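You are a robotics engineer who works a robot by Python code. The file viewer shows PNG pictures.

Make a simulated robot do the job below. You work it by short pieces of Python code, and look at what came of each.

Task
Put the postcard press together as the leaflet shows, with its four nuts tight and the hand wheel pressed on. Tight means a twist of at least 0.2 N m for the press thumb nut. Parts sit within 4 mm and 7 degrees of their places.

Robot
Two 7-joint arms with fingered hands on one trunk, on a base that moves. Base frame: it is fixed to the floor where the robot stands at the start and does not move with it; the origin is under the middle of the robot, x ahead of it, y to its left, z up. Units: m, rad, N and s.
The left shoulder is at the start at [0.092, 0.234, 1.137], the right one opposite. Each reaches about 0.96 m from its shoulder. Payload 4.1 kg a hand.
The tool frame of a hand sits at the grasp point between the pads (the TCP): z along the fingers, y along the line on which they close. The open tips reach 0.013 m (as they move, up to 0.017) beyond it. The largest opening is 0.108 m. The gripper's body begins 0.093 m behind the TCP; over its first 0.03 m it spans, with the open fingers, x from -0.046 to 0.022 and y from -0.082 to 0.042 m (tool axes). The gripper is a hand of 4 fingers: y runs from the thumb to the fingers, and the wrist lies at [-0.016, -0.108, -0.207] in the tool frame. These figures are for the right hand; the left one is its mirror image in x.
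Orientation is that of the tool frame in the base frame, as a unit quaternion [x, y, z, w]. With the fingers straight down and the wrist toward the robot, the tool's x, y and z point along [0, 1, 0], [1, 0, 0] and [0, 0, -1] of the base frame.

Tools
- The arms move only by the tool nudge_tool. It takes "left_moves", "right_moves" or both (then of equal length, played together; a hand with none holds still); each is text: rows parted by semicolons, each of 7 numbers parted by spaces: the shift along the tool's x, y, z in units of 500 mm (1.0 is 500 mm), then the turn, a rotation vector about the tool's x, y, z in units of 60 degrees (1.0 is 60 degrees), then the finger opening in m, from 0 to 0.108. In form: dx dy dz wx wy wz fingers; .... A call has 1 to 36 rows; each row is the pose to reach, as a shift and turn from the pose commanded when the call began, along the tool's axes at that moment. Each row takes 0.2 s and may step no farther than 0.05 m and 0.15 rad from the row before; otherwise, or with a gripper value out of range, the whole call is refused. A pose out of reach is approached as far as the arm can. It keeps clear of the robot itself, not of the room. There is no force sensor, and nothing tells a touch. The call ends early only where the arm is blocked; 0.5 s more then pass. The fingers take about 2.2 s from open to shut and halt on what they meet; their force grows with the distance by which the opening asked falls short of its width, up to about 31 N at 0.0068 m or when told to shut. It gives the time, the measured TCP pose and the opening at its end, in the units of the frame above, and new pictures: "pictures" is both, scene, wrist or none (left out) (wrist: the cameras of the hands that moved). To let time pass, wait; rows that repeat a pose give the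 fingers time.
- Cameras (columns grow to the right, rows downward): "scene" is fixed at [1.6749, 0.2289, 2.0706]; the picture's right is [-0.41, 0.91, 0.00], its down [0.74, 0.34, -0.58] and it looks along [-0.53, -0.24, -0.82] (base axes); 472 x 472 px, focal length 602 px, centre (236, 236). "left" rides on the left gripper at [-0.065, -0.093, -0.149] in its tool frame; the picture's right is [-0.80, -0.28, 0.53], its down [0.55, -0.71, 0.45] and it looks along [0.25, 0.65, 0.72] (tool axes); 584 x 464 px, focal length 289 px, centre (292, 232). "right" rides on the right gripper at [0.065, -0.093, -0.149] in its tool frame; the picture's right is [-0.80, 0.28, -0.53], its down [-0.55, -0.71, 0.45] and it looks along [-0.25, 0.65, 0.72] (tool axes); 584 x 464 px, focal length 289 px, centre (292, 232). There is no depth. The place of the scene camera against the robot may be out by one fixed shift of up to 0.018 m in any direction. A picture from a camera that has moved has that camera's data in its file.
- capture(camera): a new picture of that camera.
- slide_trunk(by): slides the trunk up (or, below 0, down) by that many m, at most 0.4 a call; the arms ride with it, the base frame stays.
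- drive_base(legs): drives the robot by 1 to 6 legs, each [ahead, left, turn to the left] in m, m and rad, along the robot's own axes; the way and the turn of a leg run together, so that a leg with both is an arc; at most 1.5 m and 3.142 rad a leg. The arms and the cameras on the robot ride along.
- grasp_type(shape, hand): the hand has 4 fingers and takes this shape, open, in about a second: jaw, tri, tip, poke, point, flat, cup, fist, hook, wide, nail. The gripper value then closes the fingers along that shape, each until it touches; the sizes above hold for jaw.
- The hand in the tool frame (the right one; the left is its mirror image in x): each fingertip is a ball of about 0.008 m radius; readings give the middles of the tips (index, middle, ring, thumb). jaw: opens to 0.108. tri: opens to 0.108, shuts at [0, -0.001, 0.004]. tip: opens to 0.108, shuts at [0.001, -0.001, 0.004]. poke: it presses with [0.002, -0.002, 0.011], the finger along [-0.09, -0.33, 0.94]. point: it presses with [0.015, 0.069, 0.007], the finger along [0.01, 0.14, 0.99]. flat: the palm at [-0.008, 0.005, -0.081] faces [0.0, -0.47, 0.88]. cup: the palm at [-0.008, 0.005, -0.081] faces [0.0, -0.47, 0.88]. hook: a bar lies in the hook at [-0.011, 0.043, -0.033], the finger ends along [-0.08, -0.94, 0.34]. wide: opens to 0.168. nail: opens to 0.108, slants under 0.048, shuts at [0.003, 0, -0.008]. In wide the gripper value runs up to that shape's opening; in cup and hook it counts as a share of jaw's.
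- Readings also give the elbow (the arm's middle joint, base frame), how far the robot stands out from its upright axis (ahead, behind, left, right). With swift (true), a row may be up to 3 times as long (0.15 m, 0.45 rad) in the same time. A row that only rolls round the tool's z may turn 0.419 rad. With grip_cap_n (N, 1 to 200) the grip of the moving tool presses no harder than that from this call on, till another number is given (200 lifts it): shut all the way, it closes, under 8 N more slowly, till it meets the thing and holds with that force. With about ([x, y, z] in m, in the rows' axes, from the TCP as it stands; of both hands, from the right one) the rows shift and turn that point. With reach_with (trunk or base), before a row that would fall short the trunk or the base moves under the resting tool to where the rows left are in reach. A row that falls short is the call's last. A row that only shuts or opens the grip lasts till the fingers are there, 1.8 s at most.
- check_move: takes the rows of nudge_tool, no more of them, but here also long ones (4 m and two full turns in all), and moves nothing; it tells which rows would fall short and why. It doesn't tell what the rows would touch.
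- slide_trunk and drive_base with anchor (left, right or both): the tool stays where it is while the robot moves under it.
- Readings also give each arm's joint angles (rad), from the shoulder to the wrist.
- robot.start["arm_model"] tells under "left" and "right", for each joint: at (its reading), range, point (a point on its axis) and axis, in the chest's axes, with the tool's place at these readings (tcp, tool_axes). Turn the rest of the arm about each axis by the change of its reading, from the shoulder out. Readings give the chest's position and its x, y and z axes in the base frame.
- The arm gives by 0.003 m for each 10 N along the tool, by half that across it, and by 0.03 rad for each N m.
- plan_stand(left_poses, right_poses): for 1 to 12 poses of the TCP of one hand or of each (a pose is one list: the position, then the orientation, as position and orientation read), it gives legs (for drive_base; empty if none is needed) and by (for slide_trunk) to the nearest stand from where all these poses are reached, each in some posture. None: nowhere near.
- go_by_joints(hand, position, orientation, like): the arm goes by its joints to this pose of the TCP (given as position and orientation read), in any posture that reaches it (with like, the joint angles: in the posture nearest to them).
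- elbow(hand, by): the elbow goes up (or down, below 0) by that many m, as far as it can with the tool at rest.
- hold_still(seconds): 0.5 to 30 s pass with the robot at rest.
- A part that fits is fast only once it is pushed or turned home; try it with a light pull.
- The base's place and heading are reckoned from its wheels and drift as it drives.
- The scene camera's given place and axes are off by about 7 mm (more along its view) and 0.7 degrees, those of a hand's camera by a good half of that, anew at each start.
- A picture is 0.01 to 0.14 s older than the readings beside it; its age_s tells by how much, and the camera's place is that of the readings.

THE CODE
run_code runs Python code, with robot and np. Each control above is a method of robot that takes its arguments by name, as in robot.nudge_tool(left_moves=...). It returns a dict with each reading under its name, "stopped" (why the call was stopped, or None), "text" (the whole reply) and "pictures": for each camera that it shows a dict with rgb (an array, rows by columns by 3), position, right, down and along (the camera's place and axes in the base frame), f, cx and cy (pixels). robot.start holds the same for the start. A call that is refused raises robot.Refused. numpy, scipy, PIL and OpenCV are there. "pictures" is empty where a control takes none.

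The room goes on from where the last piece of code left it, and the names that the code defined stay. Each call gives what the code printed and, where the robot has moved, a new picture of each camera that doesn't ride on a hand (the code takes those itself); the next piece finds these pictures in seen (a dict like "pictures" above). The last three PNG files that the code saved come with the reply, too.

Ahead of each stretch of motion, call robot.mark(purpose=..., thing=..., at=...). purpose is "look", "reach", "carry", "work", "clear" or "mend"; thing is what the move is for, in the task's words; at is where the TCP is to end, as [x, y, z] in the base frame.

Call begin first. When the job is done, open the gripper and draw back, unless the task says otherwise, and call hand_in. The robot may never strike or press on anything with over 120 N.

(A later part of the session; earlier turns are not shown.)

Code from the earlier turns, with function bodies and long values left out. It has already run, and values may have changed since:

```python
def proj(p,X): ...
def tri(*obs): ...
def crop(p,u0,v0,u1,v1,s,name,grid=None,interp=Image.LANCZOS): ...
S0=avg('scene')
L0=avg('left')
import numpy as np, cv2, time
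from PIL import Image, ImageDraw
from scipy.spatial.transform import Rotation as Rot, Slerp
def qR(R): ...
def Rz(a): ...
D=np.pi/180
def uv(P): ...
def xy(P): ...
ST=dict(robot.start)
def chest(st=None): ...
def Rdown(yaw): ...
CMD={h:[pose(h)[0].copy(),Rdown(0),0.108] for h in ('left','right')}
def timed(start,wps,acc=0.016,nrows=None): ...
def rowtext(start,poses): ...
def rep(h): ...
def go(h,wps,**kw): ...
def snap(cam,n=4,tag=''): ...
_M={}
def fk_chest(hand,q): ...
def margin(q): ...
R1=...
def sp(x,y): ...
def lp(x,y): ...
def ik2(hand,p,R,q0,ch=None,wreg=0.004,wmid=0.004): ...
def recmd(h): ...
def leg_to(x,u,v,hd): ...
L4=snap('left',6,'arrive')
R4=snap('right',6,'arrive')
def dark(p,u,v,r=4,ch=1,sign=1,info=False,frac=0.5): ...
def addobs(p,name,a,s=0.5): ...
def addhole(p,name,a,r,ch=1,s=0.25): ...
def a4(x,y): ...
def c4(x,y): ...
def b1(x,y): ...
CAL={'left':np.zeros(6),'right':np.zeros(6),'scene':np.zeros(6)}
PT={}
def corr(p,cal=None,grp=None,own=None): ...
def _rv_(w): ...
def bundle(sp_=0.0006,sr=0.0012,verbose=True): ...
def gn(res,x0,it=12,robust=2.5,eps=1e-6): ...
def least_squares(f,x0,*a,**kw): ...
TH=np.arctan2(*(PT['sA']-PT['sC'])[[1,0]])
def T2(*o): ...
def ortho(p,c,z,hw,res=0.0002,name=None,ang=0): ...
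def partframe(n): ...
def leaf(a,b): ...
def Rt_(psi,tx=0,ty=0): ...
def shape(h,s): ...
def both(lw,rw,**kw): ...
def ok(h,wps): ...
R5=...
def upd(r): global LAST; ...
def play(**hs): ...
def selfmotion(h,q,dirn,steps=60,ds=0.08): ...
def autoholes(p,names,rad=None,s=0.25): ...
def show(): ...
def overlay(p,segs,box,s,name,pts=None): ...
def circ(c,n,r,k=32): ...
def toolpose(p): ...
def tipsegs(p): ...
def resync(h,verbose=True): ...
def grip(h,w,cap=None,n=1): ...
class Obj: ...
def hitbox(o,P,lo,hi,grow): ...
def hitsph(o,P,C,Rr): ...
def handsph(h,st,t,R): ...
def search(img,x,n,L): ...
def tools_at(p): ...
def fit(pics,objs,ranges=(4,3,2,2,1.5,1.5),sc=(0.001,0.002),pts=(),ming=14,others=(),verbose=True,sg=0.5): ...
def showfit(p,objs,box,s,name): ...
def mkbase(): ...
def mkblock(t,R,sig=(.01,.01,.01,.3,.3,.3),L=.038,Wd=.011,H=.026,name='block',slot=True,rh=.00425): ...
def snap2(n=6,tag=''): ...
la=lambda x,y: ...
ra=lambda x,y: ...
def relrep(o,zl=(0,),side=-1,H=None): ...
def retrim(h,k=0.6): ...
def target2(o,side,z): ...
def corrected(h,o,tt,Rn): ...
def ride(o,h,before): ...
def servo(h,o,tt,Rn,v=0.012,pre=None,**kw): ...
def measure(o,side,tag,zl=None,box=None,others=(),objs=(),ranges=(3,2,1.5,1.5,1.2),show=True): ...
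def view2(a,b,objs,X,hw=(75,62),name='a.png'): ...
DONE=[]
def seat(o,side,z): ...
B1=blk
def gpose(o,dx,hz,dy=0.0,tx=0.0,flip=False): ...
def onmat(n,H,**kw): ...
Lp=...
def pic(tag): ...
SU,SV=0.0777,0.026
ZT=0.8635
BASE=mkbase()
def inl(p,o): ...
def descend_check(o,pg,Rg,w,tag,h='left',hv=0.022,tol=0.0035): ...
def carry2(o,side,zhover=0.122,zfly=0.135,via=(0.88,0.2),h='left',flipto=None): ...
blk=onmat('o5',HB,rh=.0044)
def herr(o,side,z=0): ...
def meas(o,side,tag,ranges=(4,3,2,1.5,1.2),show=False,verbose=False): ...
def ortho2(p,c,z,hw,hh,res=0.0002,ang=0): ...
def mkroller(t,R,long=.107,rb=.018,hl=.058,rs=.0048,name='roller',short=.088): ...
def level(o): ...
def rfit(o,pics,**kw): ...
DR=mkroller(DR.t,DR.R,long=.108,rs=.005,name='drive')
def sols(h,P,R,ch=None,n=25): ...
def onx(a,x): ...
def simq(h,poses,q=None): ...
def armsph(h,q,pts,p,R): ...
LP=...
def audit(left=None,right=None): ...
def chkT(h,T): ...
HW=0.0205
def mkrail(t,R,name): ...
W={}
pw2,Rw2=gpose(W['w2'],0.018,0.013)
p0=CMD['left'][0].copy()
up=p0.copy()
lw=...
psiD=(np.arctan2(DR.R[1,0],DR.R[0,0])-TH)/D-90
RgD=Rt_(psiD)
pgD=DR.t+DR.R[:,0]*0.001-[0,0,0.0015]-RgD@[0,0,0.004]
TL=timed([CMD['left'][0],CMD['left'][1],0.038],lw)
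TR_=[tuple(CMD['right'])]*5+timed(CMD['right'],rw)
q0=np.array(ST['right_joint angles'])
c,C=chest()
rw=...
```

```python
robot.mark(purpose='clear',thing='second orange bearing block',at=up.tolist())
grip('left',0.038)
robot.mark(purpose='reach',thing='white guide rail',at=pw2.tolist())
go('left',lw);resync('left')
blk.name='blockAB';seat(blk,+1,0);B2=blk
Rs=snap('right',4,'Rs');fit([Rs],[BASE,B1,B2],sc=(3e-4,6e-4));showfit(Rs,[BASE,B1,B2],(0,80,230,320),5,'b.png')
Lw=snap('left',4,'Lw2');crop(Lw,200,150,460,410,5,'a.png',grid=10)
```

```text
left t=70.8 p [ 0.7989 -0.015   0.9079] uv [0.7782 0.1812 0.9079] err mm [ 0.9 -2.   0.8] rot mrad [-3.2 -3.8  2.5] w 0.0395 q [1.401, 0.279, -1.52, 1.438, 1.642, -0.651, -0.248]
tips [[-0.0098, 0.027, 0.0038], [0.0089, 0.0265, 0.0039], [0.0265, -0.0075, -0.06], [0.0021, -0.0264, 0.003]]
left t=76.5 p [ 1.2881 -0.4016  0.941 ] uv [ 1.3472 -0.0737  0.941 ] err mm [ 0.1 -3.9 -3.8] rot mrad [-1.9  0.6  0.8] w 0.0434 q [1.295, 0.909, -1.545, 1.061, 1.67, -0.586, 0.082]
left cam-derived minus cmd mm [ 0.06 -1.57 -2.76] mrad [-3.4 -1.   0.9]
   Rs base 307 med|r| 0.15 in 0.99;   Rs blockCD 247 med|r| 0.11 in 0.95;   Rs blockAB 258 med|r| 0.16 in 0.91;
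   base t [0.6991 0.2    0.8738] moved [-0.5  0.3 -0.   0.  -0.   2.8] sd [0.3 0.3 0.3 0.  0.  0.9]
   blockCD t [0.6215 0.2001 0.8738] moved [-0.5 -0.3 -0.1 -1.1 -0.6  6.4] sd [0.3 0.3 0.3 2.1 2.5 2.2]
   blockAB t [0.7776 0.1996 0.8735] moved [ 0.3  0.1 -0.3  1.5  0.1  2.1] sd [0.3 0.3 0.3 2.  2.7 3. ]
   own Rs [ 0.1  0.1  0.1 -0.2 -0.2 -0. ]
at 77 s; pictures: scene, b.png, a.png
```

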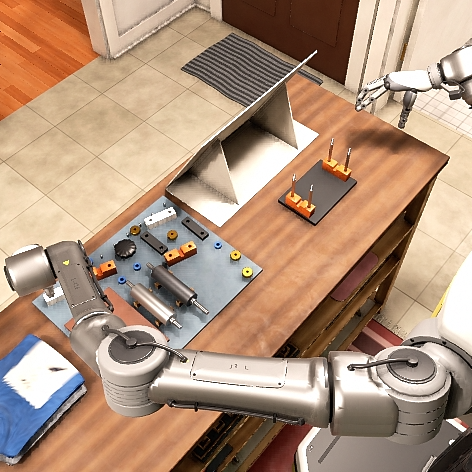

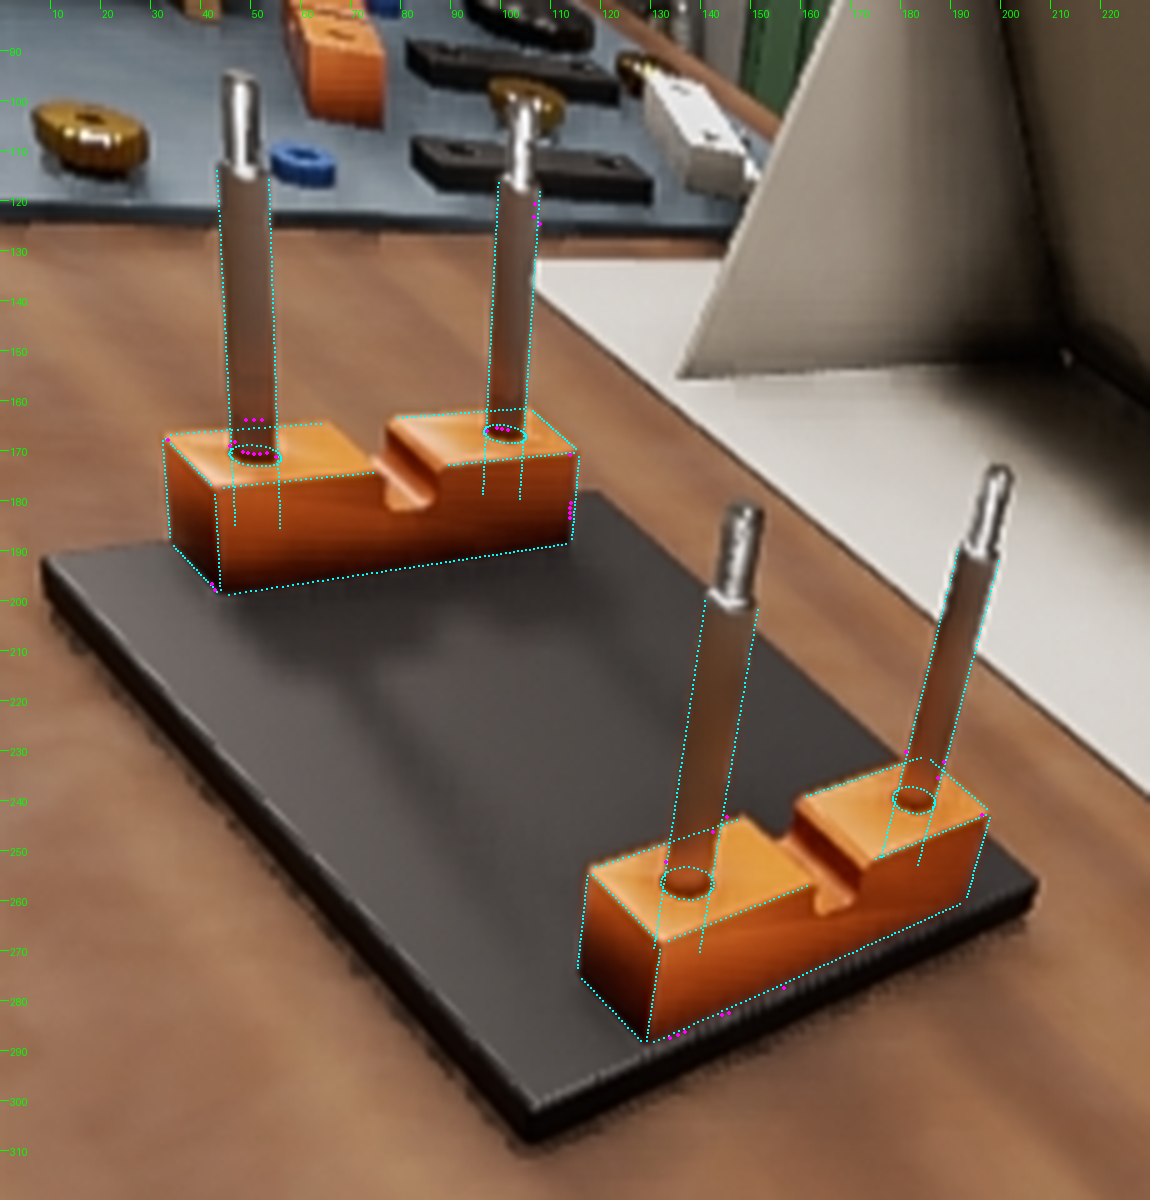

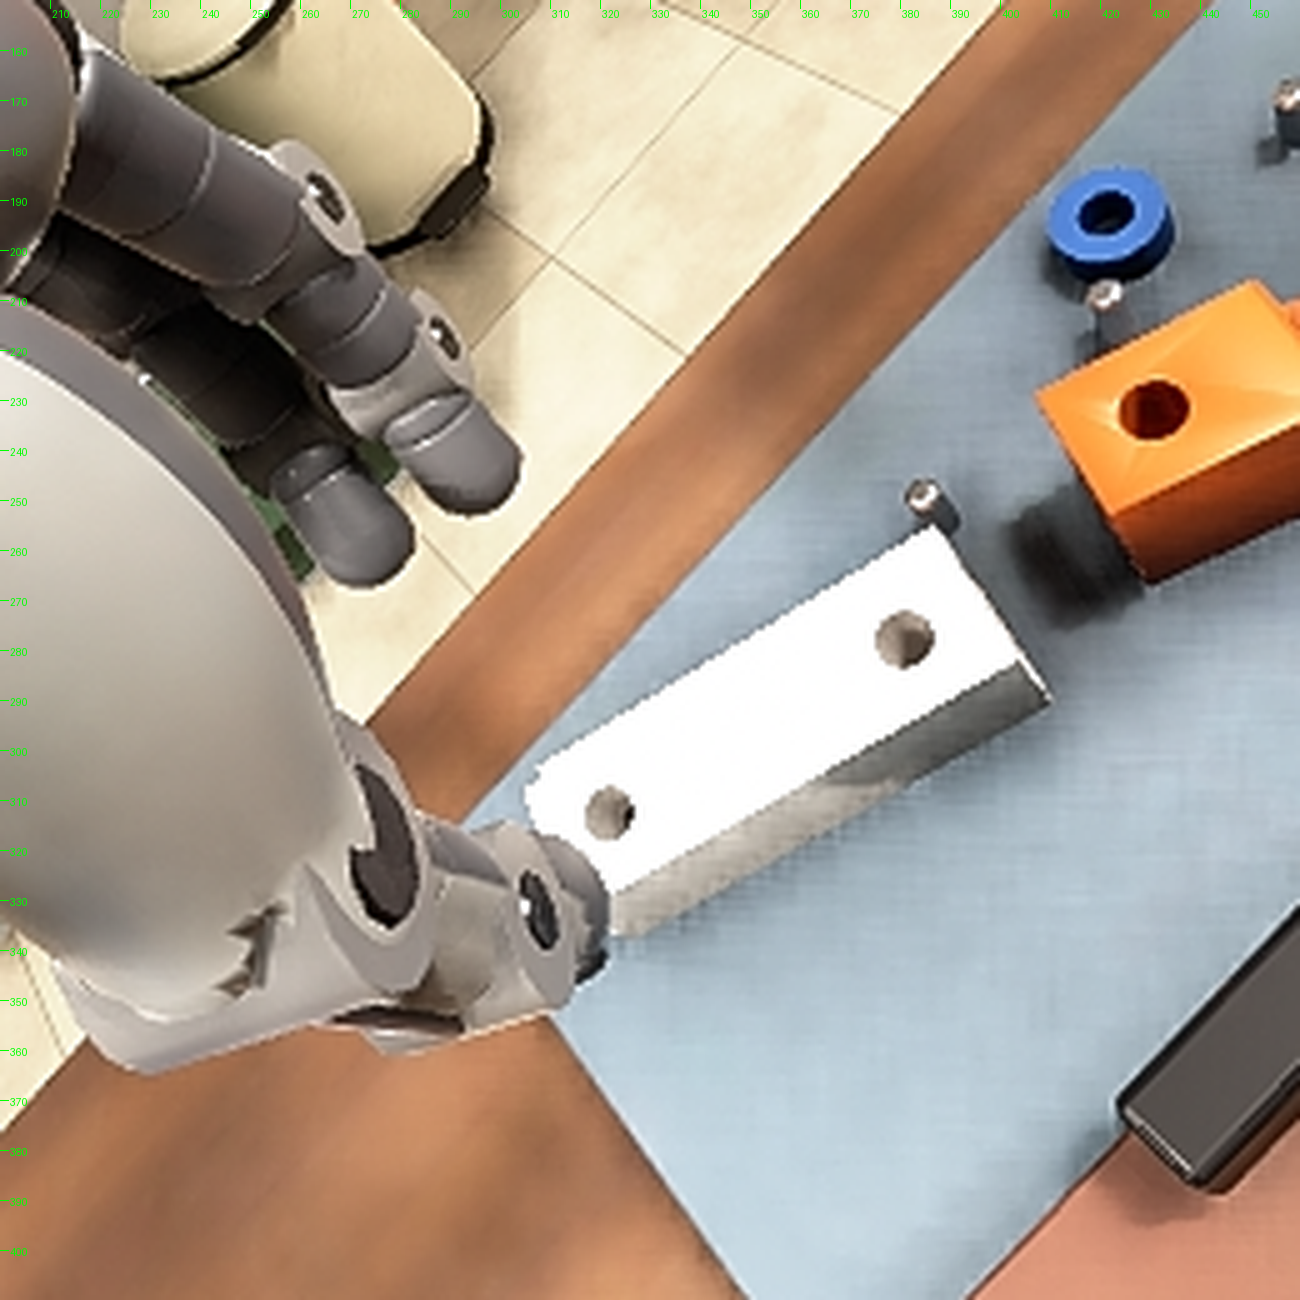

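```python
seat(B1,-1,0);seat(B2,+1,0);DONE[:]=[B1,B2]
robot.mark(purpose='reach',thing='drive roller',at=pgD.tolist())
tr=xy([.62,.2,1.1]);Rr=Rt_(-65,0)
qa,e,pts=ik2('right',tr,Rr,[0.9,1.4,-0.9,2.2,1.2,-0.9,0.6]);print(qa)
upd(robot.go_by_joints(hand='right',position=tr.tolist(),orientation=qR(Rr).tolist(),like=qa.tolist()))
CMD['right']=[tr.copy(),Rr,0.108];rep('right');resync('right');resync('left')
rw=[dict(p=xy([0.85,0.19,1.08]),R=Rt_(-25,0,0),r=0.1),dict(p=pgD+[0,0,0.12],R=RgD,w=0.048,r=0.04),dict(p=pgD+[0,0,0.06],v=0.025)]
T=timed(CMD['right'],rw);audit(None,T)
if ST['right_joint angles'][5]<-0.3 and chkT('right',T):
    shape('right','tri')
    go('right',rw);resync('right');print(ST['right_fingertips'],uv(ST['right_elbow']))
    Rp=snap('right',5,'Rpd');crop(Rp,0,0,584,464,2.4,'a.png',grid=20)
```

```text
[ 0.7861  1.6211 -0.7823  2.2548  1.335  -0.9021  0.551 ]
right t=79.7 p [0.6494 0.0418 1.1011] uv [0.6194 0.1997 1.1011] err mm [-0.7 -0.2  1.1] rot mrad [ 4.2 -1.6 -0.5] w 0.1079 q [0.754, 1.625, -0.752, 2.267, 1.325, -0.904, 0.557]
right cam-derived minus cmd mm [ 1.25 -0.41 -1.24] mrad [-0.7 -0.6 -0.5]
left cam-derived minus cmd mm [-0.04 -1.2  -2.61] mrad [-3.1 -0.5  1.3]
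left ik err 0.0000 margin 1.01 end q [ 1.22  0.89 -1.38  1.05  1.56 -0.67  0.08] leaflet gap 0.337
right ik err 0.0001 margin 0.25 end q [ 1.25  0.24 -1.13  1.3   1.46 -1.01 -0.37] leaflet gap 0.066
arm gap 0.099
right 17 rows; every row is in reach
right tri 0.1053 [[0.01, 0.0618, 0.0038], [-0.0098, 0.0615, 0.0038], [-0.0264, -0.0079, -0.0553], [-0.0069, -0.0611, 0.0019]]
right t=85.1 p [ 1.1459 -0.1623  0.9524] uv [1.1507 0.1235 0.9524] err mm [-1.1  0.2  0.8] rot mrad [-2.8  0.4 -1.5] w 0.0465 q [1.248, 0.253, -1.136, 1.333, 1.438, -1.004, -0.344]
right cam-derived minus cmd mm [-0.12 -2.02 -0.49] mrad [-4.6 -2.  -1.4]
[[0.0086, 0.0317, 0.0035], [-0.0081, 0.0322, 0.003], [-0.0274, -0.0078, -0.0601], [-0.0026, -0.0316, 0.0028]] [0.7539 0.2865 1.156 ]
at 85 s; pictures: scene, a.png
```

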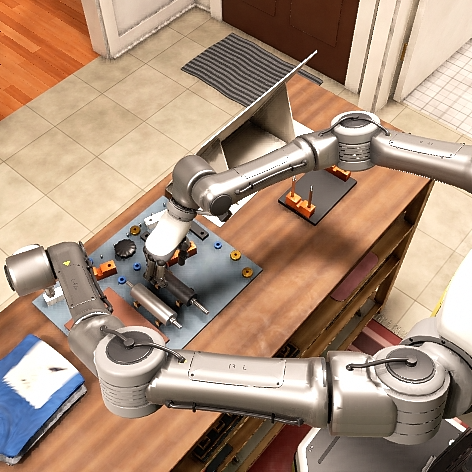

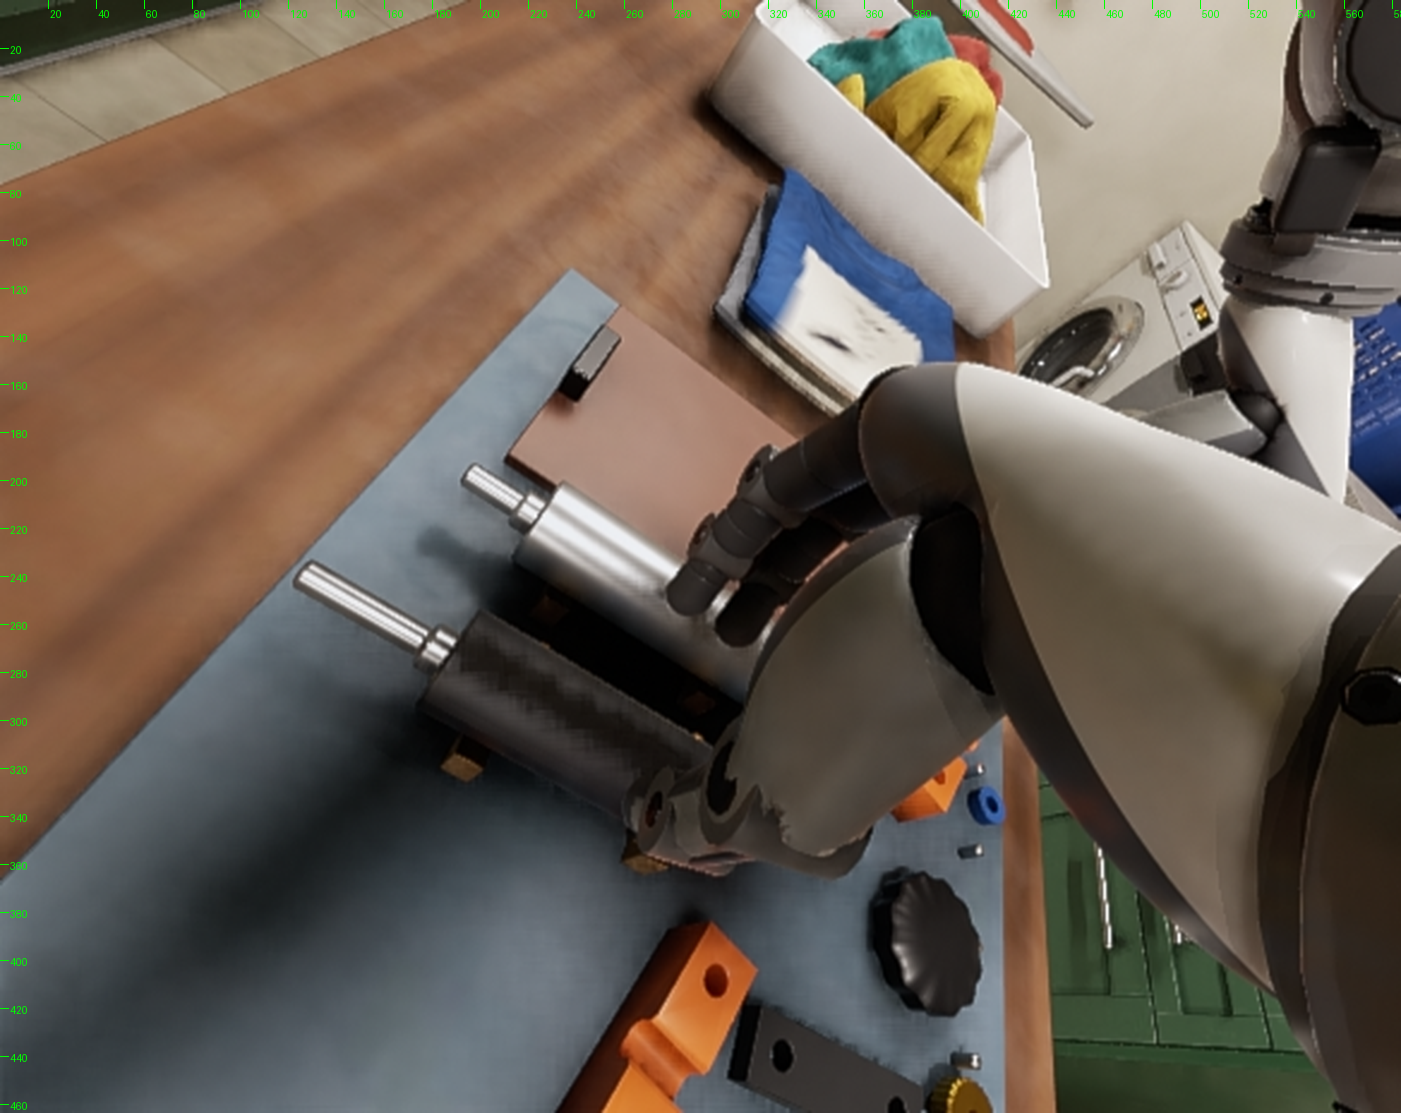

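```python
autoholes(Rp,['o3a','k2b']);addobs(Rp,'bed2',(506/2.4,456/2.4),0.6);addobs(Rp,'bed3',(620/2.4,306/2.4),0.6)
autoholes(Lw,['w2a','w2b','o4a','o4b'])
bundle(verbose=False);print({k:(v*1000).round(1) for k,v in CAL.items()},Rp['own']*1000,Lw['own']*1000)
t0=DR.t.copy();DR.sig=np.array([.002,.002,.001,1e-4,1e-4,.01]);Rp.pop('own')
fit([Rp],[DR],sc=(1e-5,1e-5));level(DR)
psiD=(np.arctan2(DR.R[1,0],DR.R[0,0])-TH)/D-90;RgD=Rt_(psiD);pgD=DR.t+DR.R[:,0]*0.001-[0,0,0.0015]-RgD@[0,0,0.0035]
print(uv(pgD),psiD)
retrim('right')
good=descend_check(DR,pgD,RgD,0.046,'Rgd',h='right',hv=0.035)
showfit(pic('Rgd'),[DR],(60,140,340,370),5,'a.png')
if good:
    grip('right',0.0,200)
```

```text
o3a [5.1 0.1] dia mm 8.6; k2b [ 4.7 -0.2] dia mm 8.8; 
w2a [-0.   0.1] dia mm 7.7; w2b [0.2 0.2] dia mm 8.2; o4a [0.1 0. ] dia mm 8.7; o4b [-0.1  0.1] dia mm 8.8; 
{'left': array([ 0.5,  4.1,  1.6, -2.6,  1.6,  8. ]), 'right': array([ 1.5, -0.5, -5.8,  3.6, -1.8,  4.8]), 'scene': array([ 36.7,  34.1, -36. ,  -5.6, -26.4, -25.2])} [-0.1527  0.8079 -0.51    1.0929 -0.0102 -0.5215] [-0.0764 -0.3893  0.1507 -0.3364  0.1285 -0.0649]
   Rpd drive 193 med|r| 0.16 in 0.89;
   drive t [1.1539 0.1225 0.8915] moved [ 2.1 -0.1  2.4 -0.   0.   4.2] sd [0.2 0.1 0.4 0.1 0.1 1. ]
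   own Rpd [-0.  0. -0.  0.  0. -0.]
[1.1539 0.1235 0.8935] -0.8504942668435262
right t=86.6 p [ 1.1471 -0.1619  0.8945] uv [1.1518 0.1242 0.8945] err mm [-1.9  1.2  1. ] rot mrad [-1.6 -1.2  1.4] w 0.0444 q [1.182, 0.199, -1.164, 1.241, 1.417, -0.951, -0.429]
right cam-derived minus cmd mm [-3.14 -0.33  0.35] mrad [-1.8 -3.1 -0.7]
check 133 0.56 moved 3.0 mm in tool [-1.4  1.5  4.7] yaw -2.6
at 87 s; pictures: scene, a.png
```

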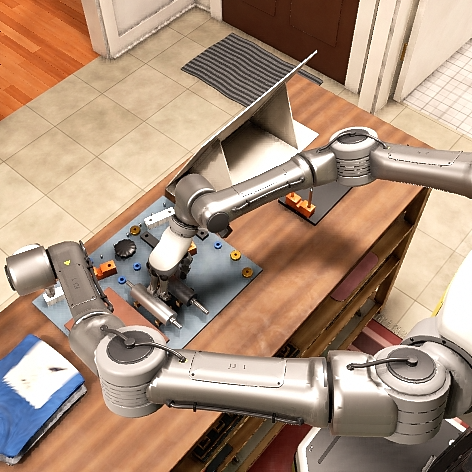

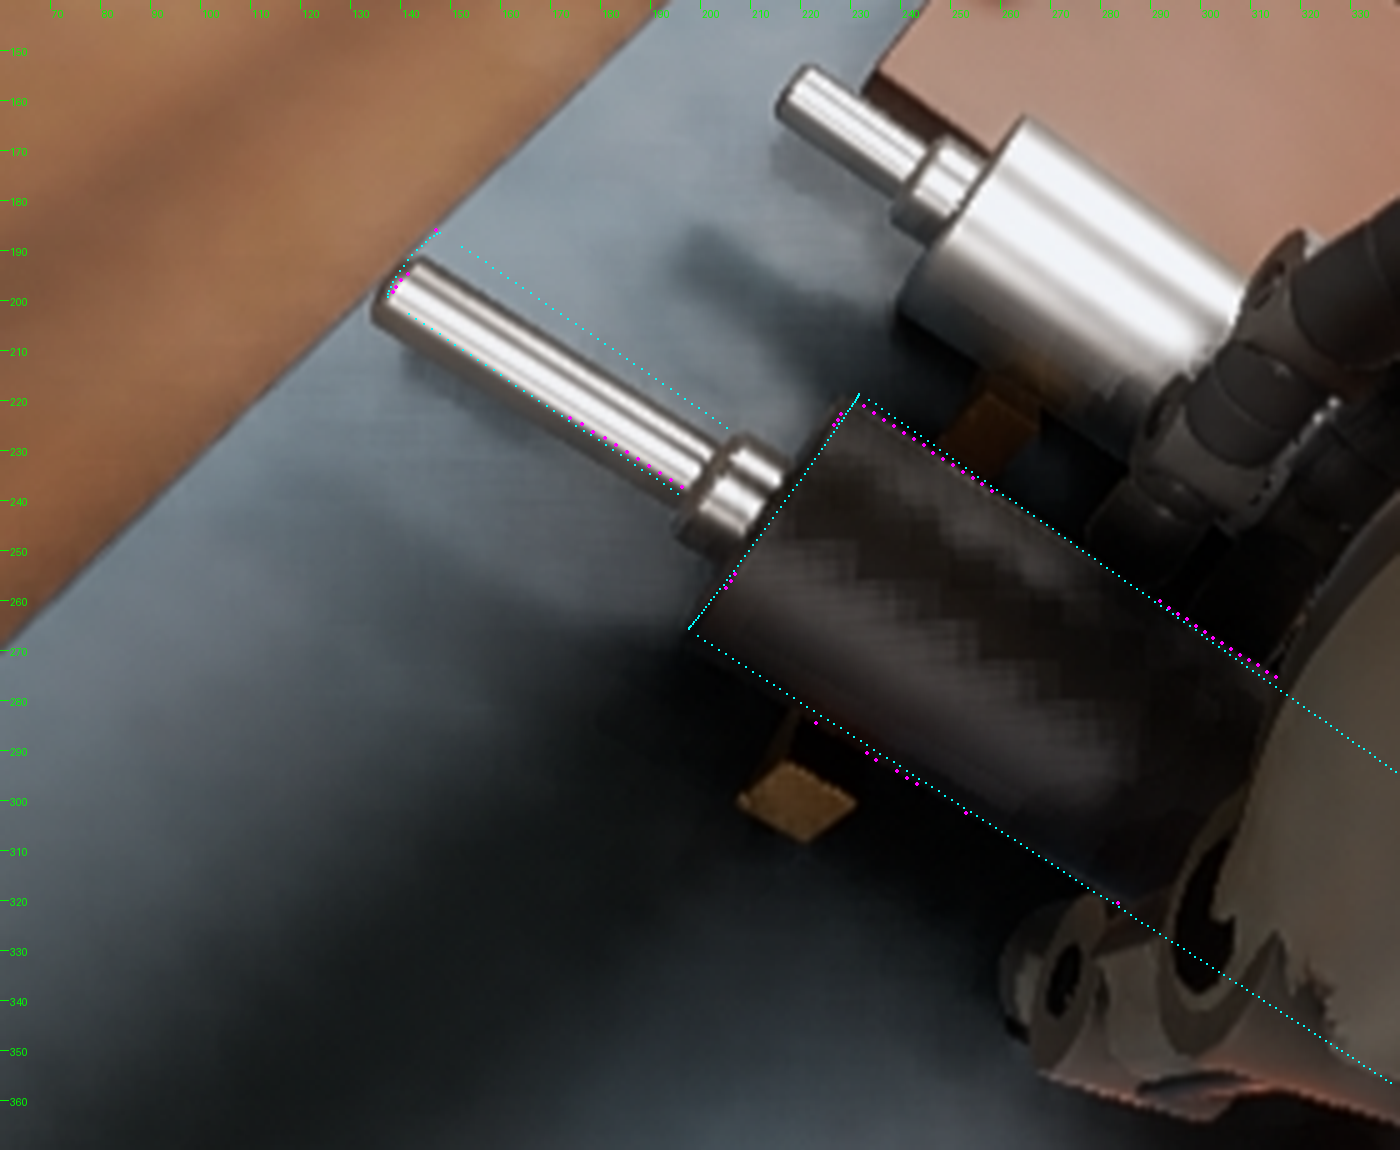

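```python
DR.t=xy([1.1520,0.1225,0.8892]);DR.R=Rz(TH+np.pi/2-1.1*D)
p=CMD['right'][0]+xy([0.0005,0,-0.003]);play(right=[(p,CMD['right'][1],0.046)])
grip('right',0.0,200)
b=recmd('right')
robot.mark(purpose='carry',thing='drive roller',at=BASE.W([0,0,0.025]).tolist())
go('right',[dict(p=CMD['right'][0]+[0,0,0.035],v=0.012)]);ride(DR,'right',b);resync('right');print(ST['right_fingertips'])
Rh=snap('right',5,'Rhd');showfit(Rh,[DR],(60,140,340,370),5,'a.png')
```

```text
right t=87.3 p [ 1.1463 -0.1613  0.8926] uv [1.1509 0.1245 0.8926] err mm [-3.2  1.9  2.1] rot mrad [-6.3 -4.9 -1.4] w 0.0442 q [1.178, 0.201, -1.164, 1.244, 1.414, -0.944, -0.429]
right t=88.4 p [ 1.1485 -0.1628  0.8911] uv [1.1534 0.1236 0.8911] err mm [-1.   0.4  0.6] rot mrad [0.4 2.8 1.4] w 0.0315 q [1.182, 0.194, -1.168, 1.236, 1.415, -0.948, -0.429]
tips [[0.0087, 0.0203, 0.0047], [-0.0092, 0.0222, 0.0029], [-0.027, -0.0063, -0.0605], [-0.0013, -0.0253, 0.0031]]
right t=89.7 p [ 1.15   -0.1617  0.927 ] uv [1.1546 0.1251 0.927 ] err mm [0.5 1.5 1.5] rot mrad [2.  4.  1.4] w 0.0263 q [1.216, 0.223, -1.143, 1.297, 1.421, -0.991, -0.377]
right cam-derived minus cmd mm [-0.02  1.09  0.61] mrad [-0.7  0.9 -0.9]
[[0.0098, 0.0209, 0.0046], [-0.0099, 0.0212, 0.0035], [-0.028, -0.0049, -0.0712], [-0.0013, -0.0242, 0.0029]]
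at 90 s; pictures: scene, a.png
```

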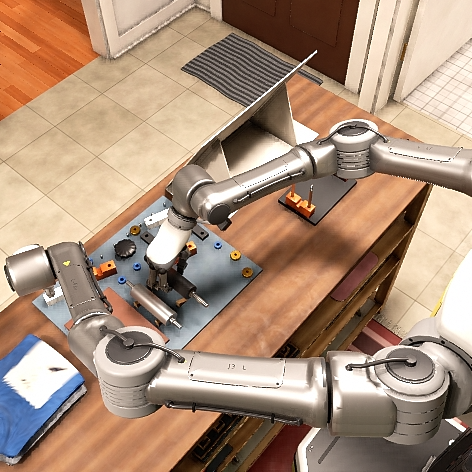

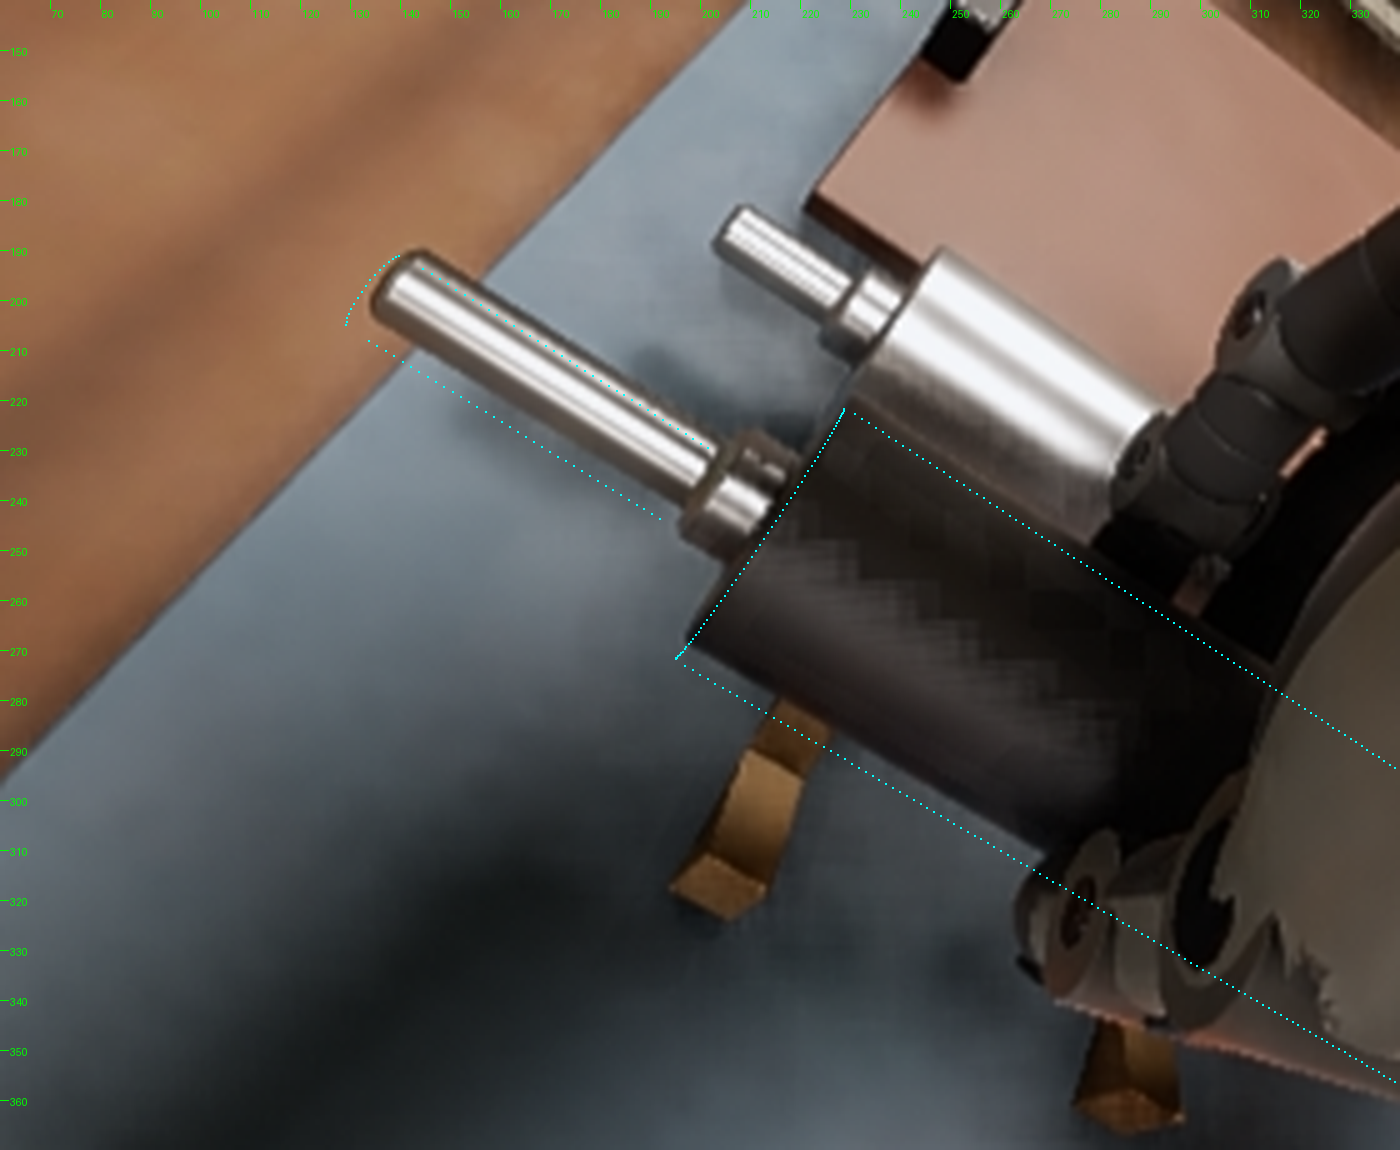

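```python
def planeview(p,O,ex,ey,hw,res=0.0001):
    c=corr(p);n=int(hw/res);g=np.arange(-n,n)*res+res/2;A,B=np.meshgrid(g,g)
    P=O+A[...,None]*ex-B[...,None]*ey;m=proj(c,P.reshape(-1,3)).reshape(A.shape+(2,)).astype(np.float32)-0.5
    im=cv2.remap(p['rgb'],m[...,0],m[...,1],cv2.INTER_CUBIC).copy();st=int(round(0.005/res))
    for i in range(-(n//st),n//st+1):
        for j in range(-(n//st),n//st+1): cv2.circle(im,(n+i*st,n+j*st),2 if (i,j)!=(0,0) else 4,(255,0,0),-1)
    return im
for n in('w1','w2'):
    cc_,ang=partframe(n);W[n]=mkrail(xy([cc_[0],cc_[1],cc_[2]-HW]),Rz(TH+ang),n)
o=W['w1'];O=o.W([-.038,0,0.01])
ims=[planeview(p,O,-o.R[:,1],np.array([0,0,1.]),0.024) for p in (R4,R5,L0)]
o2_=W['w2'];ims2=[planeview(R1,o.W([0.02,-.011,0.01]),o.R[:,0],np.array([0,0,1.]),0.024),planeview(Rs,O,-o.R[:,1],np.array([0,0,1.]),0.024),planeview(L4,o.W([.038,0,0.01]),-o.R[:,1],np.array([0,0,1.]),0.024)]
Image.fromarray(np.vstack([np.hstack(ims),np.hstack(ims2)])).save('a.png')
```

```text
at 90 s; pictures: a.png
```

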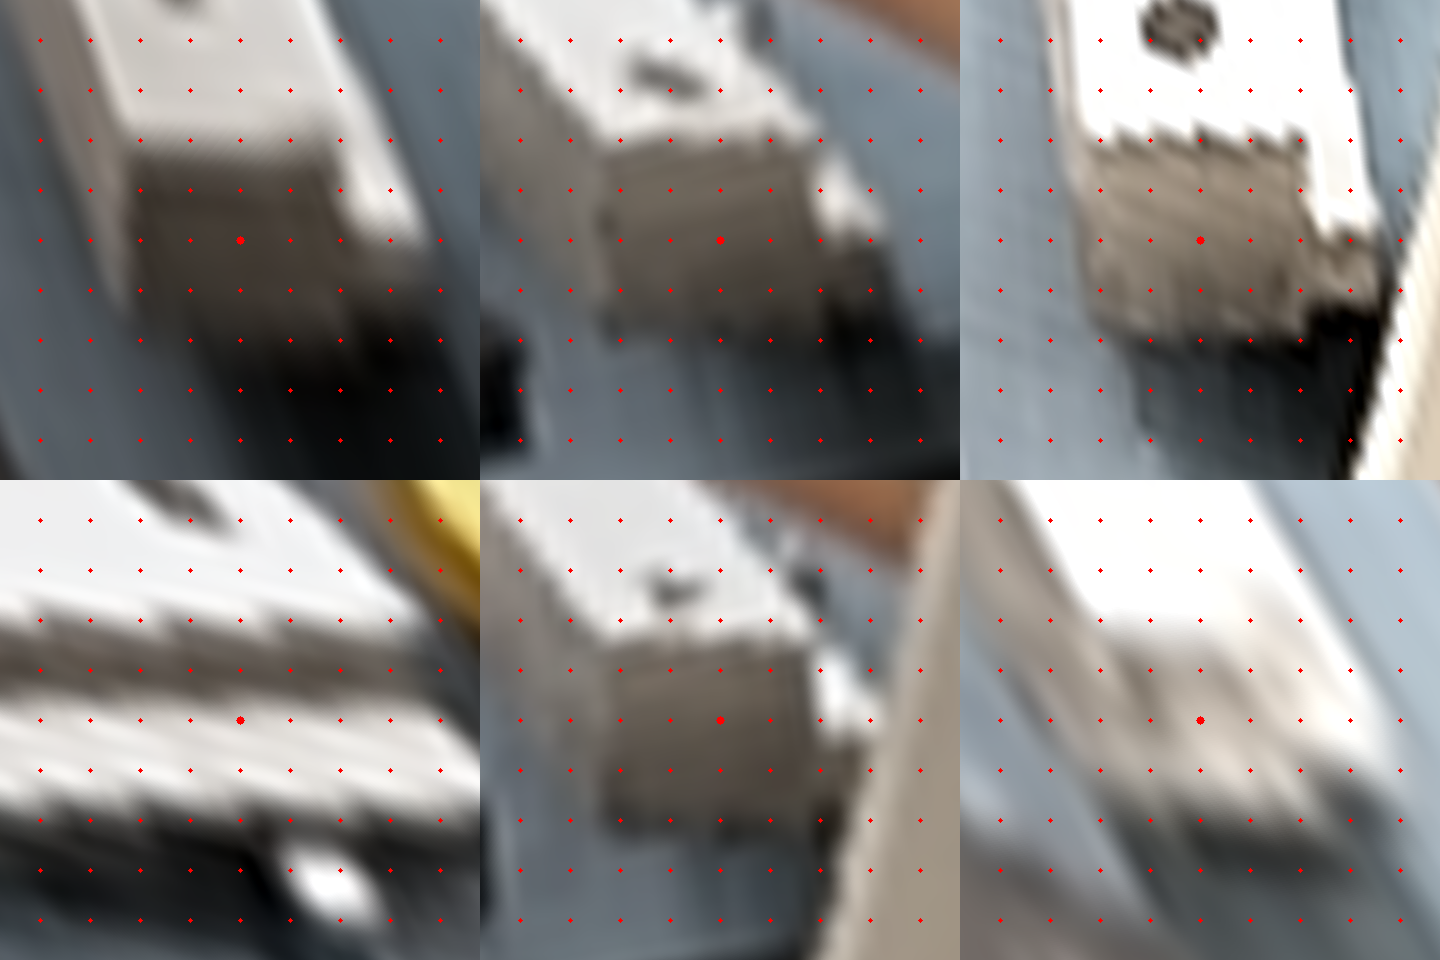

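```python
S0c,L0c,L4c,R4c,R1c,R5c,Lwc,Rpc=[corr(p) for p in (S0,L0,L4,R4,R1,R5,Lw,Rp)]
lw_=lambda x,y:(200+x/5,150+y/5)
pins={'p1':[(S0c,*sp(866,112)),(L4c,*a4(122,455)),(R4c,*c4(989,871)),(R1c,*b1(197,1068))],
'p2':[(S0c,*sp(795,172)),(R4c,*c4(936,765)),(R1c,*b1(322,983)),(L0c,*lp(1380,345))],
'p3':[(S0c,*sp(718,235)),(L4c,*a4(130,676)),(R4c,*c4(879,668)),(R1c,*b1(432,910))],
'p4':[(S0c,*sp(643,292)),(L4c,*a4(137,796)),(R4c,*c4(825,569)),(R1c,*b1(530,841))],
'p5':[(S0c,*sp(566,357)),(R4c,*c4(777,477)),(R1c,*b1(616,789)),(L0c,*lp(1146,130))],
'p6':[(S0c,*sp(489,423)),(L4c,*a4(147,1080)),(R4c,*c4(729,393)),(Lwc,*lw_(1290,95))],
'p7':[(R4c,*c4(681,311)),(Lwc,*lw_(1104,294))],
'p8':[(S0c,*sp(323,556)),(R4c,*c4(640,228)),(Lwc,*lw_(924,495))]}
PIN={}
for k,v in pins.items():
    X,e=tri(*v);PIN[k]=X;print(k,uv(X),np.round(e,4).max(),'in w1',((X-W['w1'].t)@W['w1'].R*1000).round(1) if k<'p5' else '')
RG={'b1':[(S0c,*sp(1187,355)),(L0c,*lp(670,790)),(R4c,*c4(275,1112)),(corr(Lp),200+449/4,130+633/4)],
'b2':[(S0c,*sp(702,484)),(L0c,*lp(828,297)),(R4c,*c4(501,507)),(L4c,*a4(416,899))],
'b3':[(S0c,*sp(610,566)),(L0c,*lp(769,228)),(R4c,*c4(442,393)),(L4c,*a4(440,1081))],
'b4':[(S0c,*sp(413,456)),(R4c,*c4(727,339)),(Lwc,*lw_(1107,211))]}
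RINGP={}
for k,v in RG.items(): X,e=tri(*v);RINGP[k]=X;print(k,uv(X),np.round(e,4).max())
for n in('n1','n2','n3','n4'): print(n,uv(PT[n]))
Image.fromarray(np.hstack([ortho(p,[1.15,-0.05],0.886,0.036,0.00015) for p in (L4c,R4c,Rpc)])).save('a.png')
```

```text
p1 [ 0.9931 -0.068   0.8798] 0.0006 in w1 [-28.  -36.8  11.2]
p2 [ 1.0345 -0.0687  0.8796] 0.0009 in w1 [ 11.5 -23.9  11. ]
p3 [ 1.0768 -0.0699  0.879 ] 0.0011 in w1 [ 51.8 -11.3  10.5]
p4 [ 1.1183 -0.0701  0.8808] 0.0009 in w1 [91.1  2.1 12.3]
p5 [ 1.1608 -0.0718  0.8792] 0.0011 in w1 
p6 [ 1.2022 -0.0722  0.8794] 0.0008 in w1 
p7 [ 1.2442 -0.073   0.8789] 0.0009 in w1 
p8 [ 1.2858 -0.0735  0.8803] 0.0004 in w1 
b1 [0.9962 0.1171 0.8771] 0.0006
b2 [1.1658 0.0123 0.8766] 0.0004
b3 [1.2149 0.0121 0.8761] 0.0007
b4 [ 1.2309 -0.0842  0.8767] 0.0004
n1 [1.0127 0.2241 0.8845]
n2 [0.9942 0.1721 0.8845]
n3 [1.0492 0.0157 0.8845]
n4 [ 1.0984 -0.0638  0.8845]
at 90 s; pictures: a.png
```

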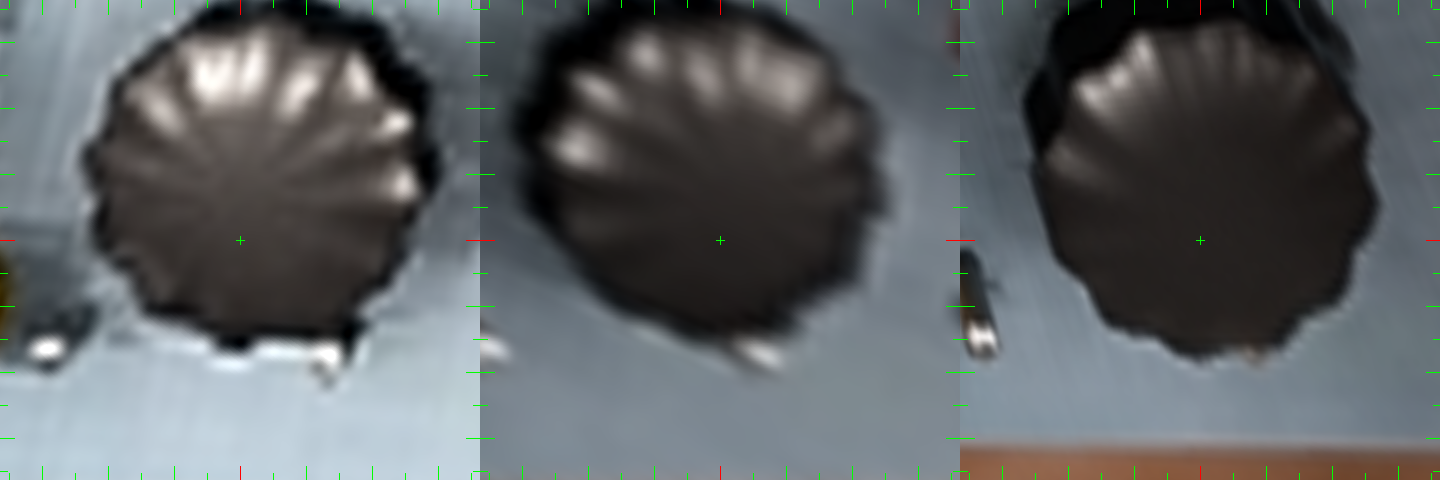

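```python
HW=0.020
def mkrail(t,R,name):
    o=Obj(name,t,R,(.003,.003,.002,1e-4,1e-4,.03),boxes=[((-.038,-.011,0),(.038,.011,HW))],circs=[((x,0,HW),(0,0,1),.0042,'top') for x in(-SV,SV)])
    o.skip=lambda P:(P[:,1]<-.009)&(P[:,2]<HW-.001)
    o.occl=o.boxes+[((-.038,-.018,0.0035),(.038,-.011,0.0115))]
    return o
for n in('w1','w2'):
    cc_,ang=partframe(n);W[n]=mkrail(xy([cc_[0],cc_[1],cc_[2]-HW]),Rz(TH+ang),n);print(uv(W[n].t))
ZM=0.8688
pw2,Rw2=gpose(W['w2'],0.017,0.0088,dy=-0.0035)
# in-hand pose of the roller from the lift picture, starting from hand-picked points
Rh.pop('own',None);DR.sig=np.array([.004,.004,.004,1e-4,.03,.03])
rh=lambda x,y:np.array([60+x/5,140+y/5])
fit([Rh],[DR],ranges=(0,0),sc=(1e-5,1e-5),pts=[(Rh,DR,(.1075,0,0),rh(391,281),.7),(Rh,DR,(.066,0,0),rh(706,482),.7),(Rh,DR,(.058,0,0),rh(768,517),.7)]);level(DR)
t,R=toolpose(Rh);print('roller in tool',(DR.t-t)@R,DR.R[:,0]@R)
retrim('right');retrim('left')
bR=recmd('right');p,R=corrected('right',DR,BASE.W([0,0,0.048]),BASE.R);R=Rt_(-90.1);p0=CMD['right'][0]
rw=[dict(p=p0+[0,0,0.06],v=0.025,r=0.03),dict(p=xy([0.92,0.2,1.03]),R=Rt_(-50),r=0.07,v=0.036,om=0.11),dict(p=[p[0],p[1],1.03],R=R,r=0.02,v=0.036,om=0.11),dict(p=p,v=0.018)]
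TRr=timed(CMD['right'],rw,acc=0.01)
TL=timed(CMD['left'],[dict(p=pw2+[0,0,0.025],R=Rw2,w=0.042,v=0.014,r=0.012),dict(p=pw2,v=0.008)])
audit(TL,TRr)
if chkT('right',TRr) and chkT('left',TL):
    play(left=TL,right=TRr);ride(DR,'right',bR);resync('left');resync('right');print(ST['right_fingertips'],ST['left_fingertips'])
    La,Ra=snap2(5,'k');t0=W['w2'].t.copy();fit([La],[W['w2']],sc=(1e-5,1e-5));t,R=toolpose(La);print('rail in tool',(W['w2'].t-t)@R)
    showfit(La,[W['w2']],(230,200,420,360),5,'a.png');showfit(Ra,[BASE,B1,B2,DR],(40,100,400,440),3.8,'b.png')
```

```text
[ 1.0315 -0.0423  0.8691]
[ 1.3305 -0.0641  0.8691]

   drive t [1.1538 0.1236 0.9251] moved [ 1.6  0.2 -0.  -0.   0.1 -5.9] sd [ 1.3  0.3  1.4  0.1 30.  11.2]
   own Rhd [-0.  0.  0.  0.  0. -0.]
roller in tool [-0.001  -0.0006  0.001 ] [0.9999 0.0109 0.0001]
left ik err 0.0000 margin 0.93 end q [ 1.13  0.82 -1.34  0.97  1.52 -0.61  0.03] leaflet gap 0.338
right ik err 0.0002 margin 0.14 end q [ 0.54  1.14 -0.95  2.25  0.46 -1.25  1.28] leaflet gap 0.064
arm gap 0.094
right 24 rows; every row is in reach
left 7 rows; every row is in reach
left t=95.7 p [ 1.289  -0.3957  0.8827] uv [ 1.3467 -0.0677  0.8827] err mm [-1.  -1.4  1. ] rot mrad [-1.9  0.6  3.2] w 0.0414 q [1.208, 0.848, -1.529, 0.99, 1.651, -0.52, 0.049]
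right t=95.7 p [0.7286 0.0218 0.9212] uv [0.701  0.1997 0.9212] err mm [ 1.   0.  -1.6] rot mrad [ 4.  -0.5  0.6] w 0.0259 q [0.543, 1.136, -0.946, 2.262, 0.459, -1.276, 1.276]
left cam-derived minus cmd mm [ 0.54 -0.49  0.24] mrad [-4.1  1.   6.6]
right cam-derived minus cmd mm [ 2.16  0.32 -1.19] mrad [0.1 3.3 1.2]
[[0.0098, 0.0209, 0.0046], [-0.0083, 0.0222, 0.004], [-0.028, -0.0049, -0.0712], [-0.0013, -0.0242, 0.0029]] [[-0.0103, 0.029, 0.0038], [0.0091, 0.029, 0.0042], [0.027, -0.0076, -0.0604], [0.0017, -0.0302, 0.0028]]
   Lk w2 177 med|r| 0.12 in 0.98;
   w2 t [ 1.332  -0.0635  0.8692] moved [1.4 0.7 0.1 0.  0.  9.9] sd [0.1 0.2 0.3 0.1 0.1 1.5]
   own Lk [-0. -0. -0. -0. -0. -0.]
rail in tool [-0.016   0.002   0.0128]
at 96 s; pictures: scene, a.png, b.png
```

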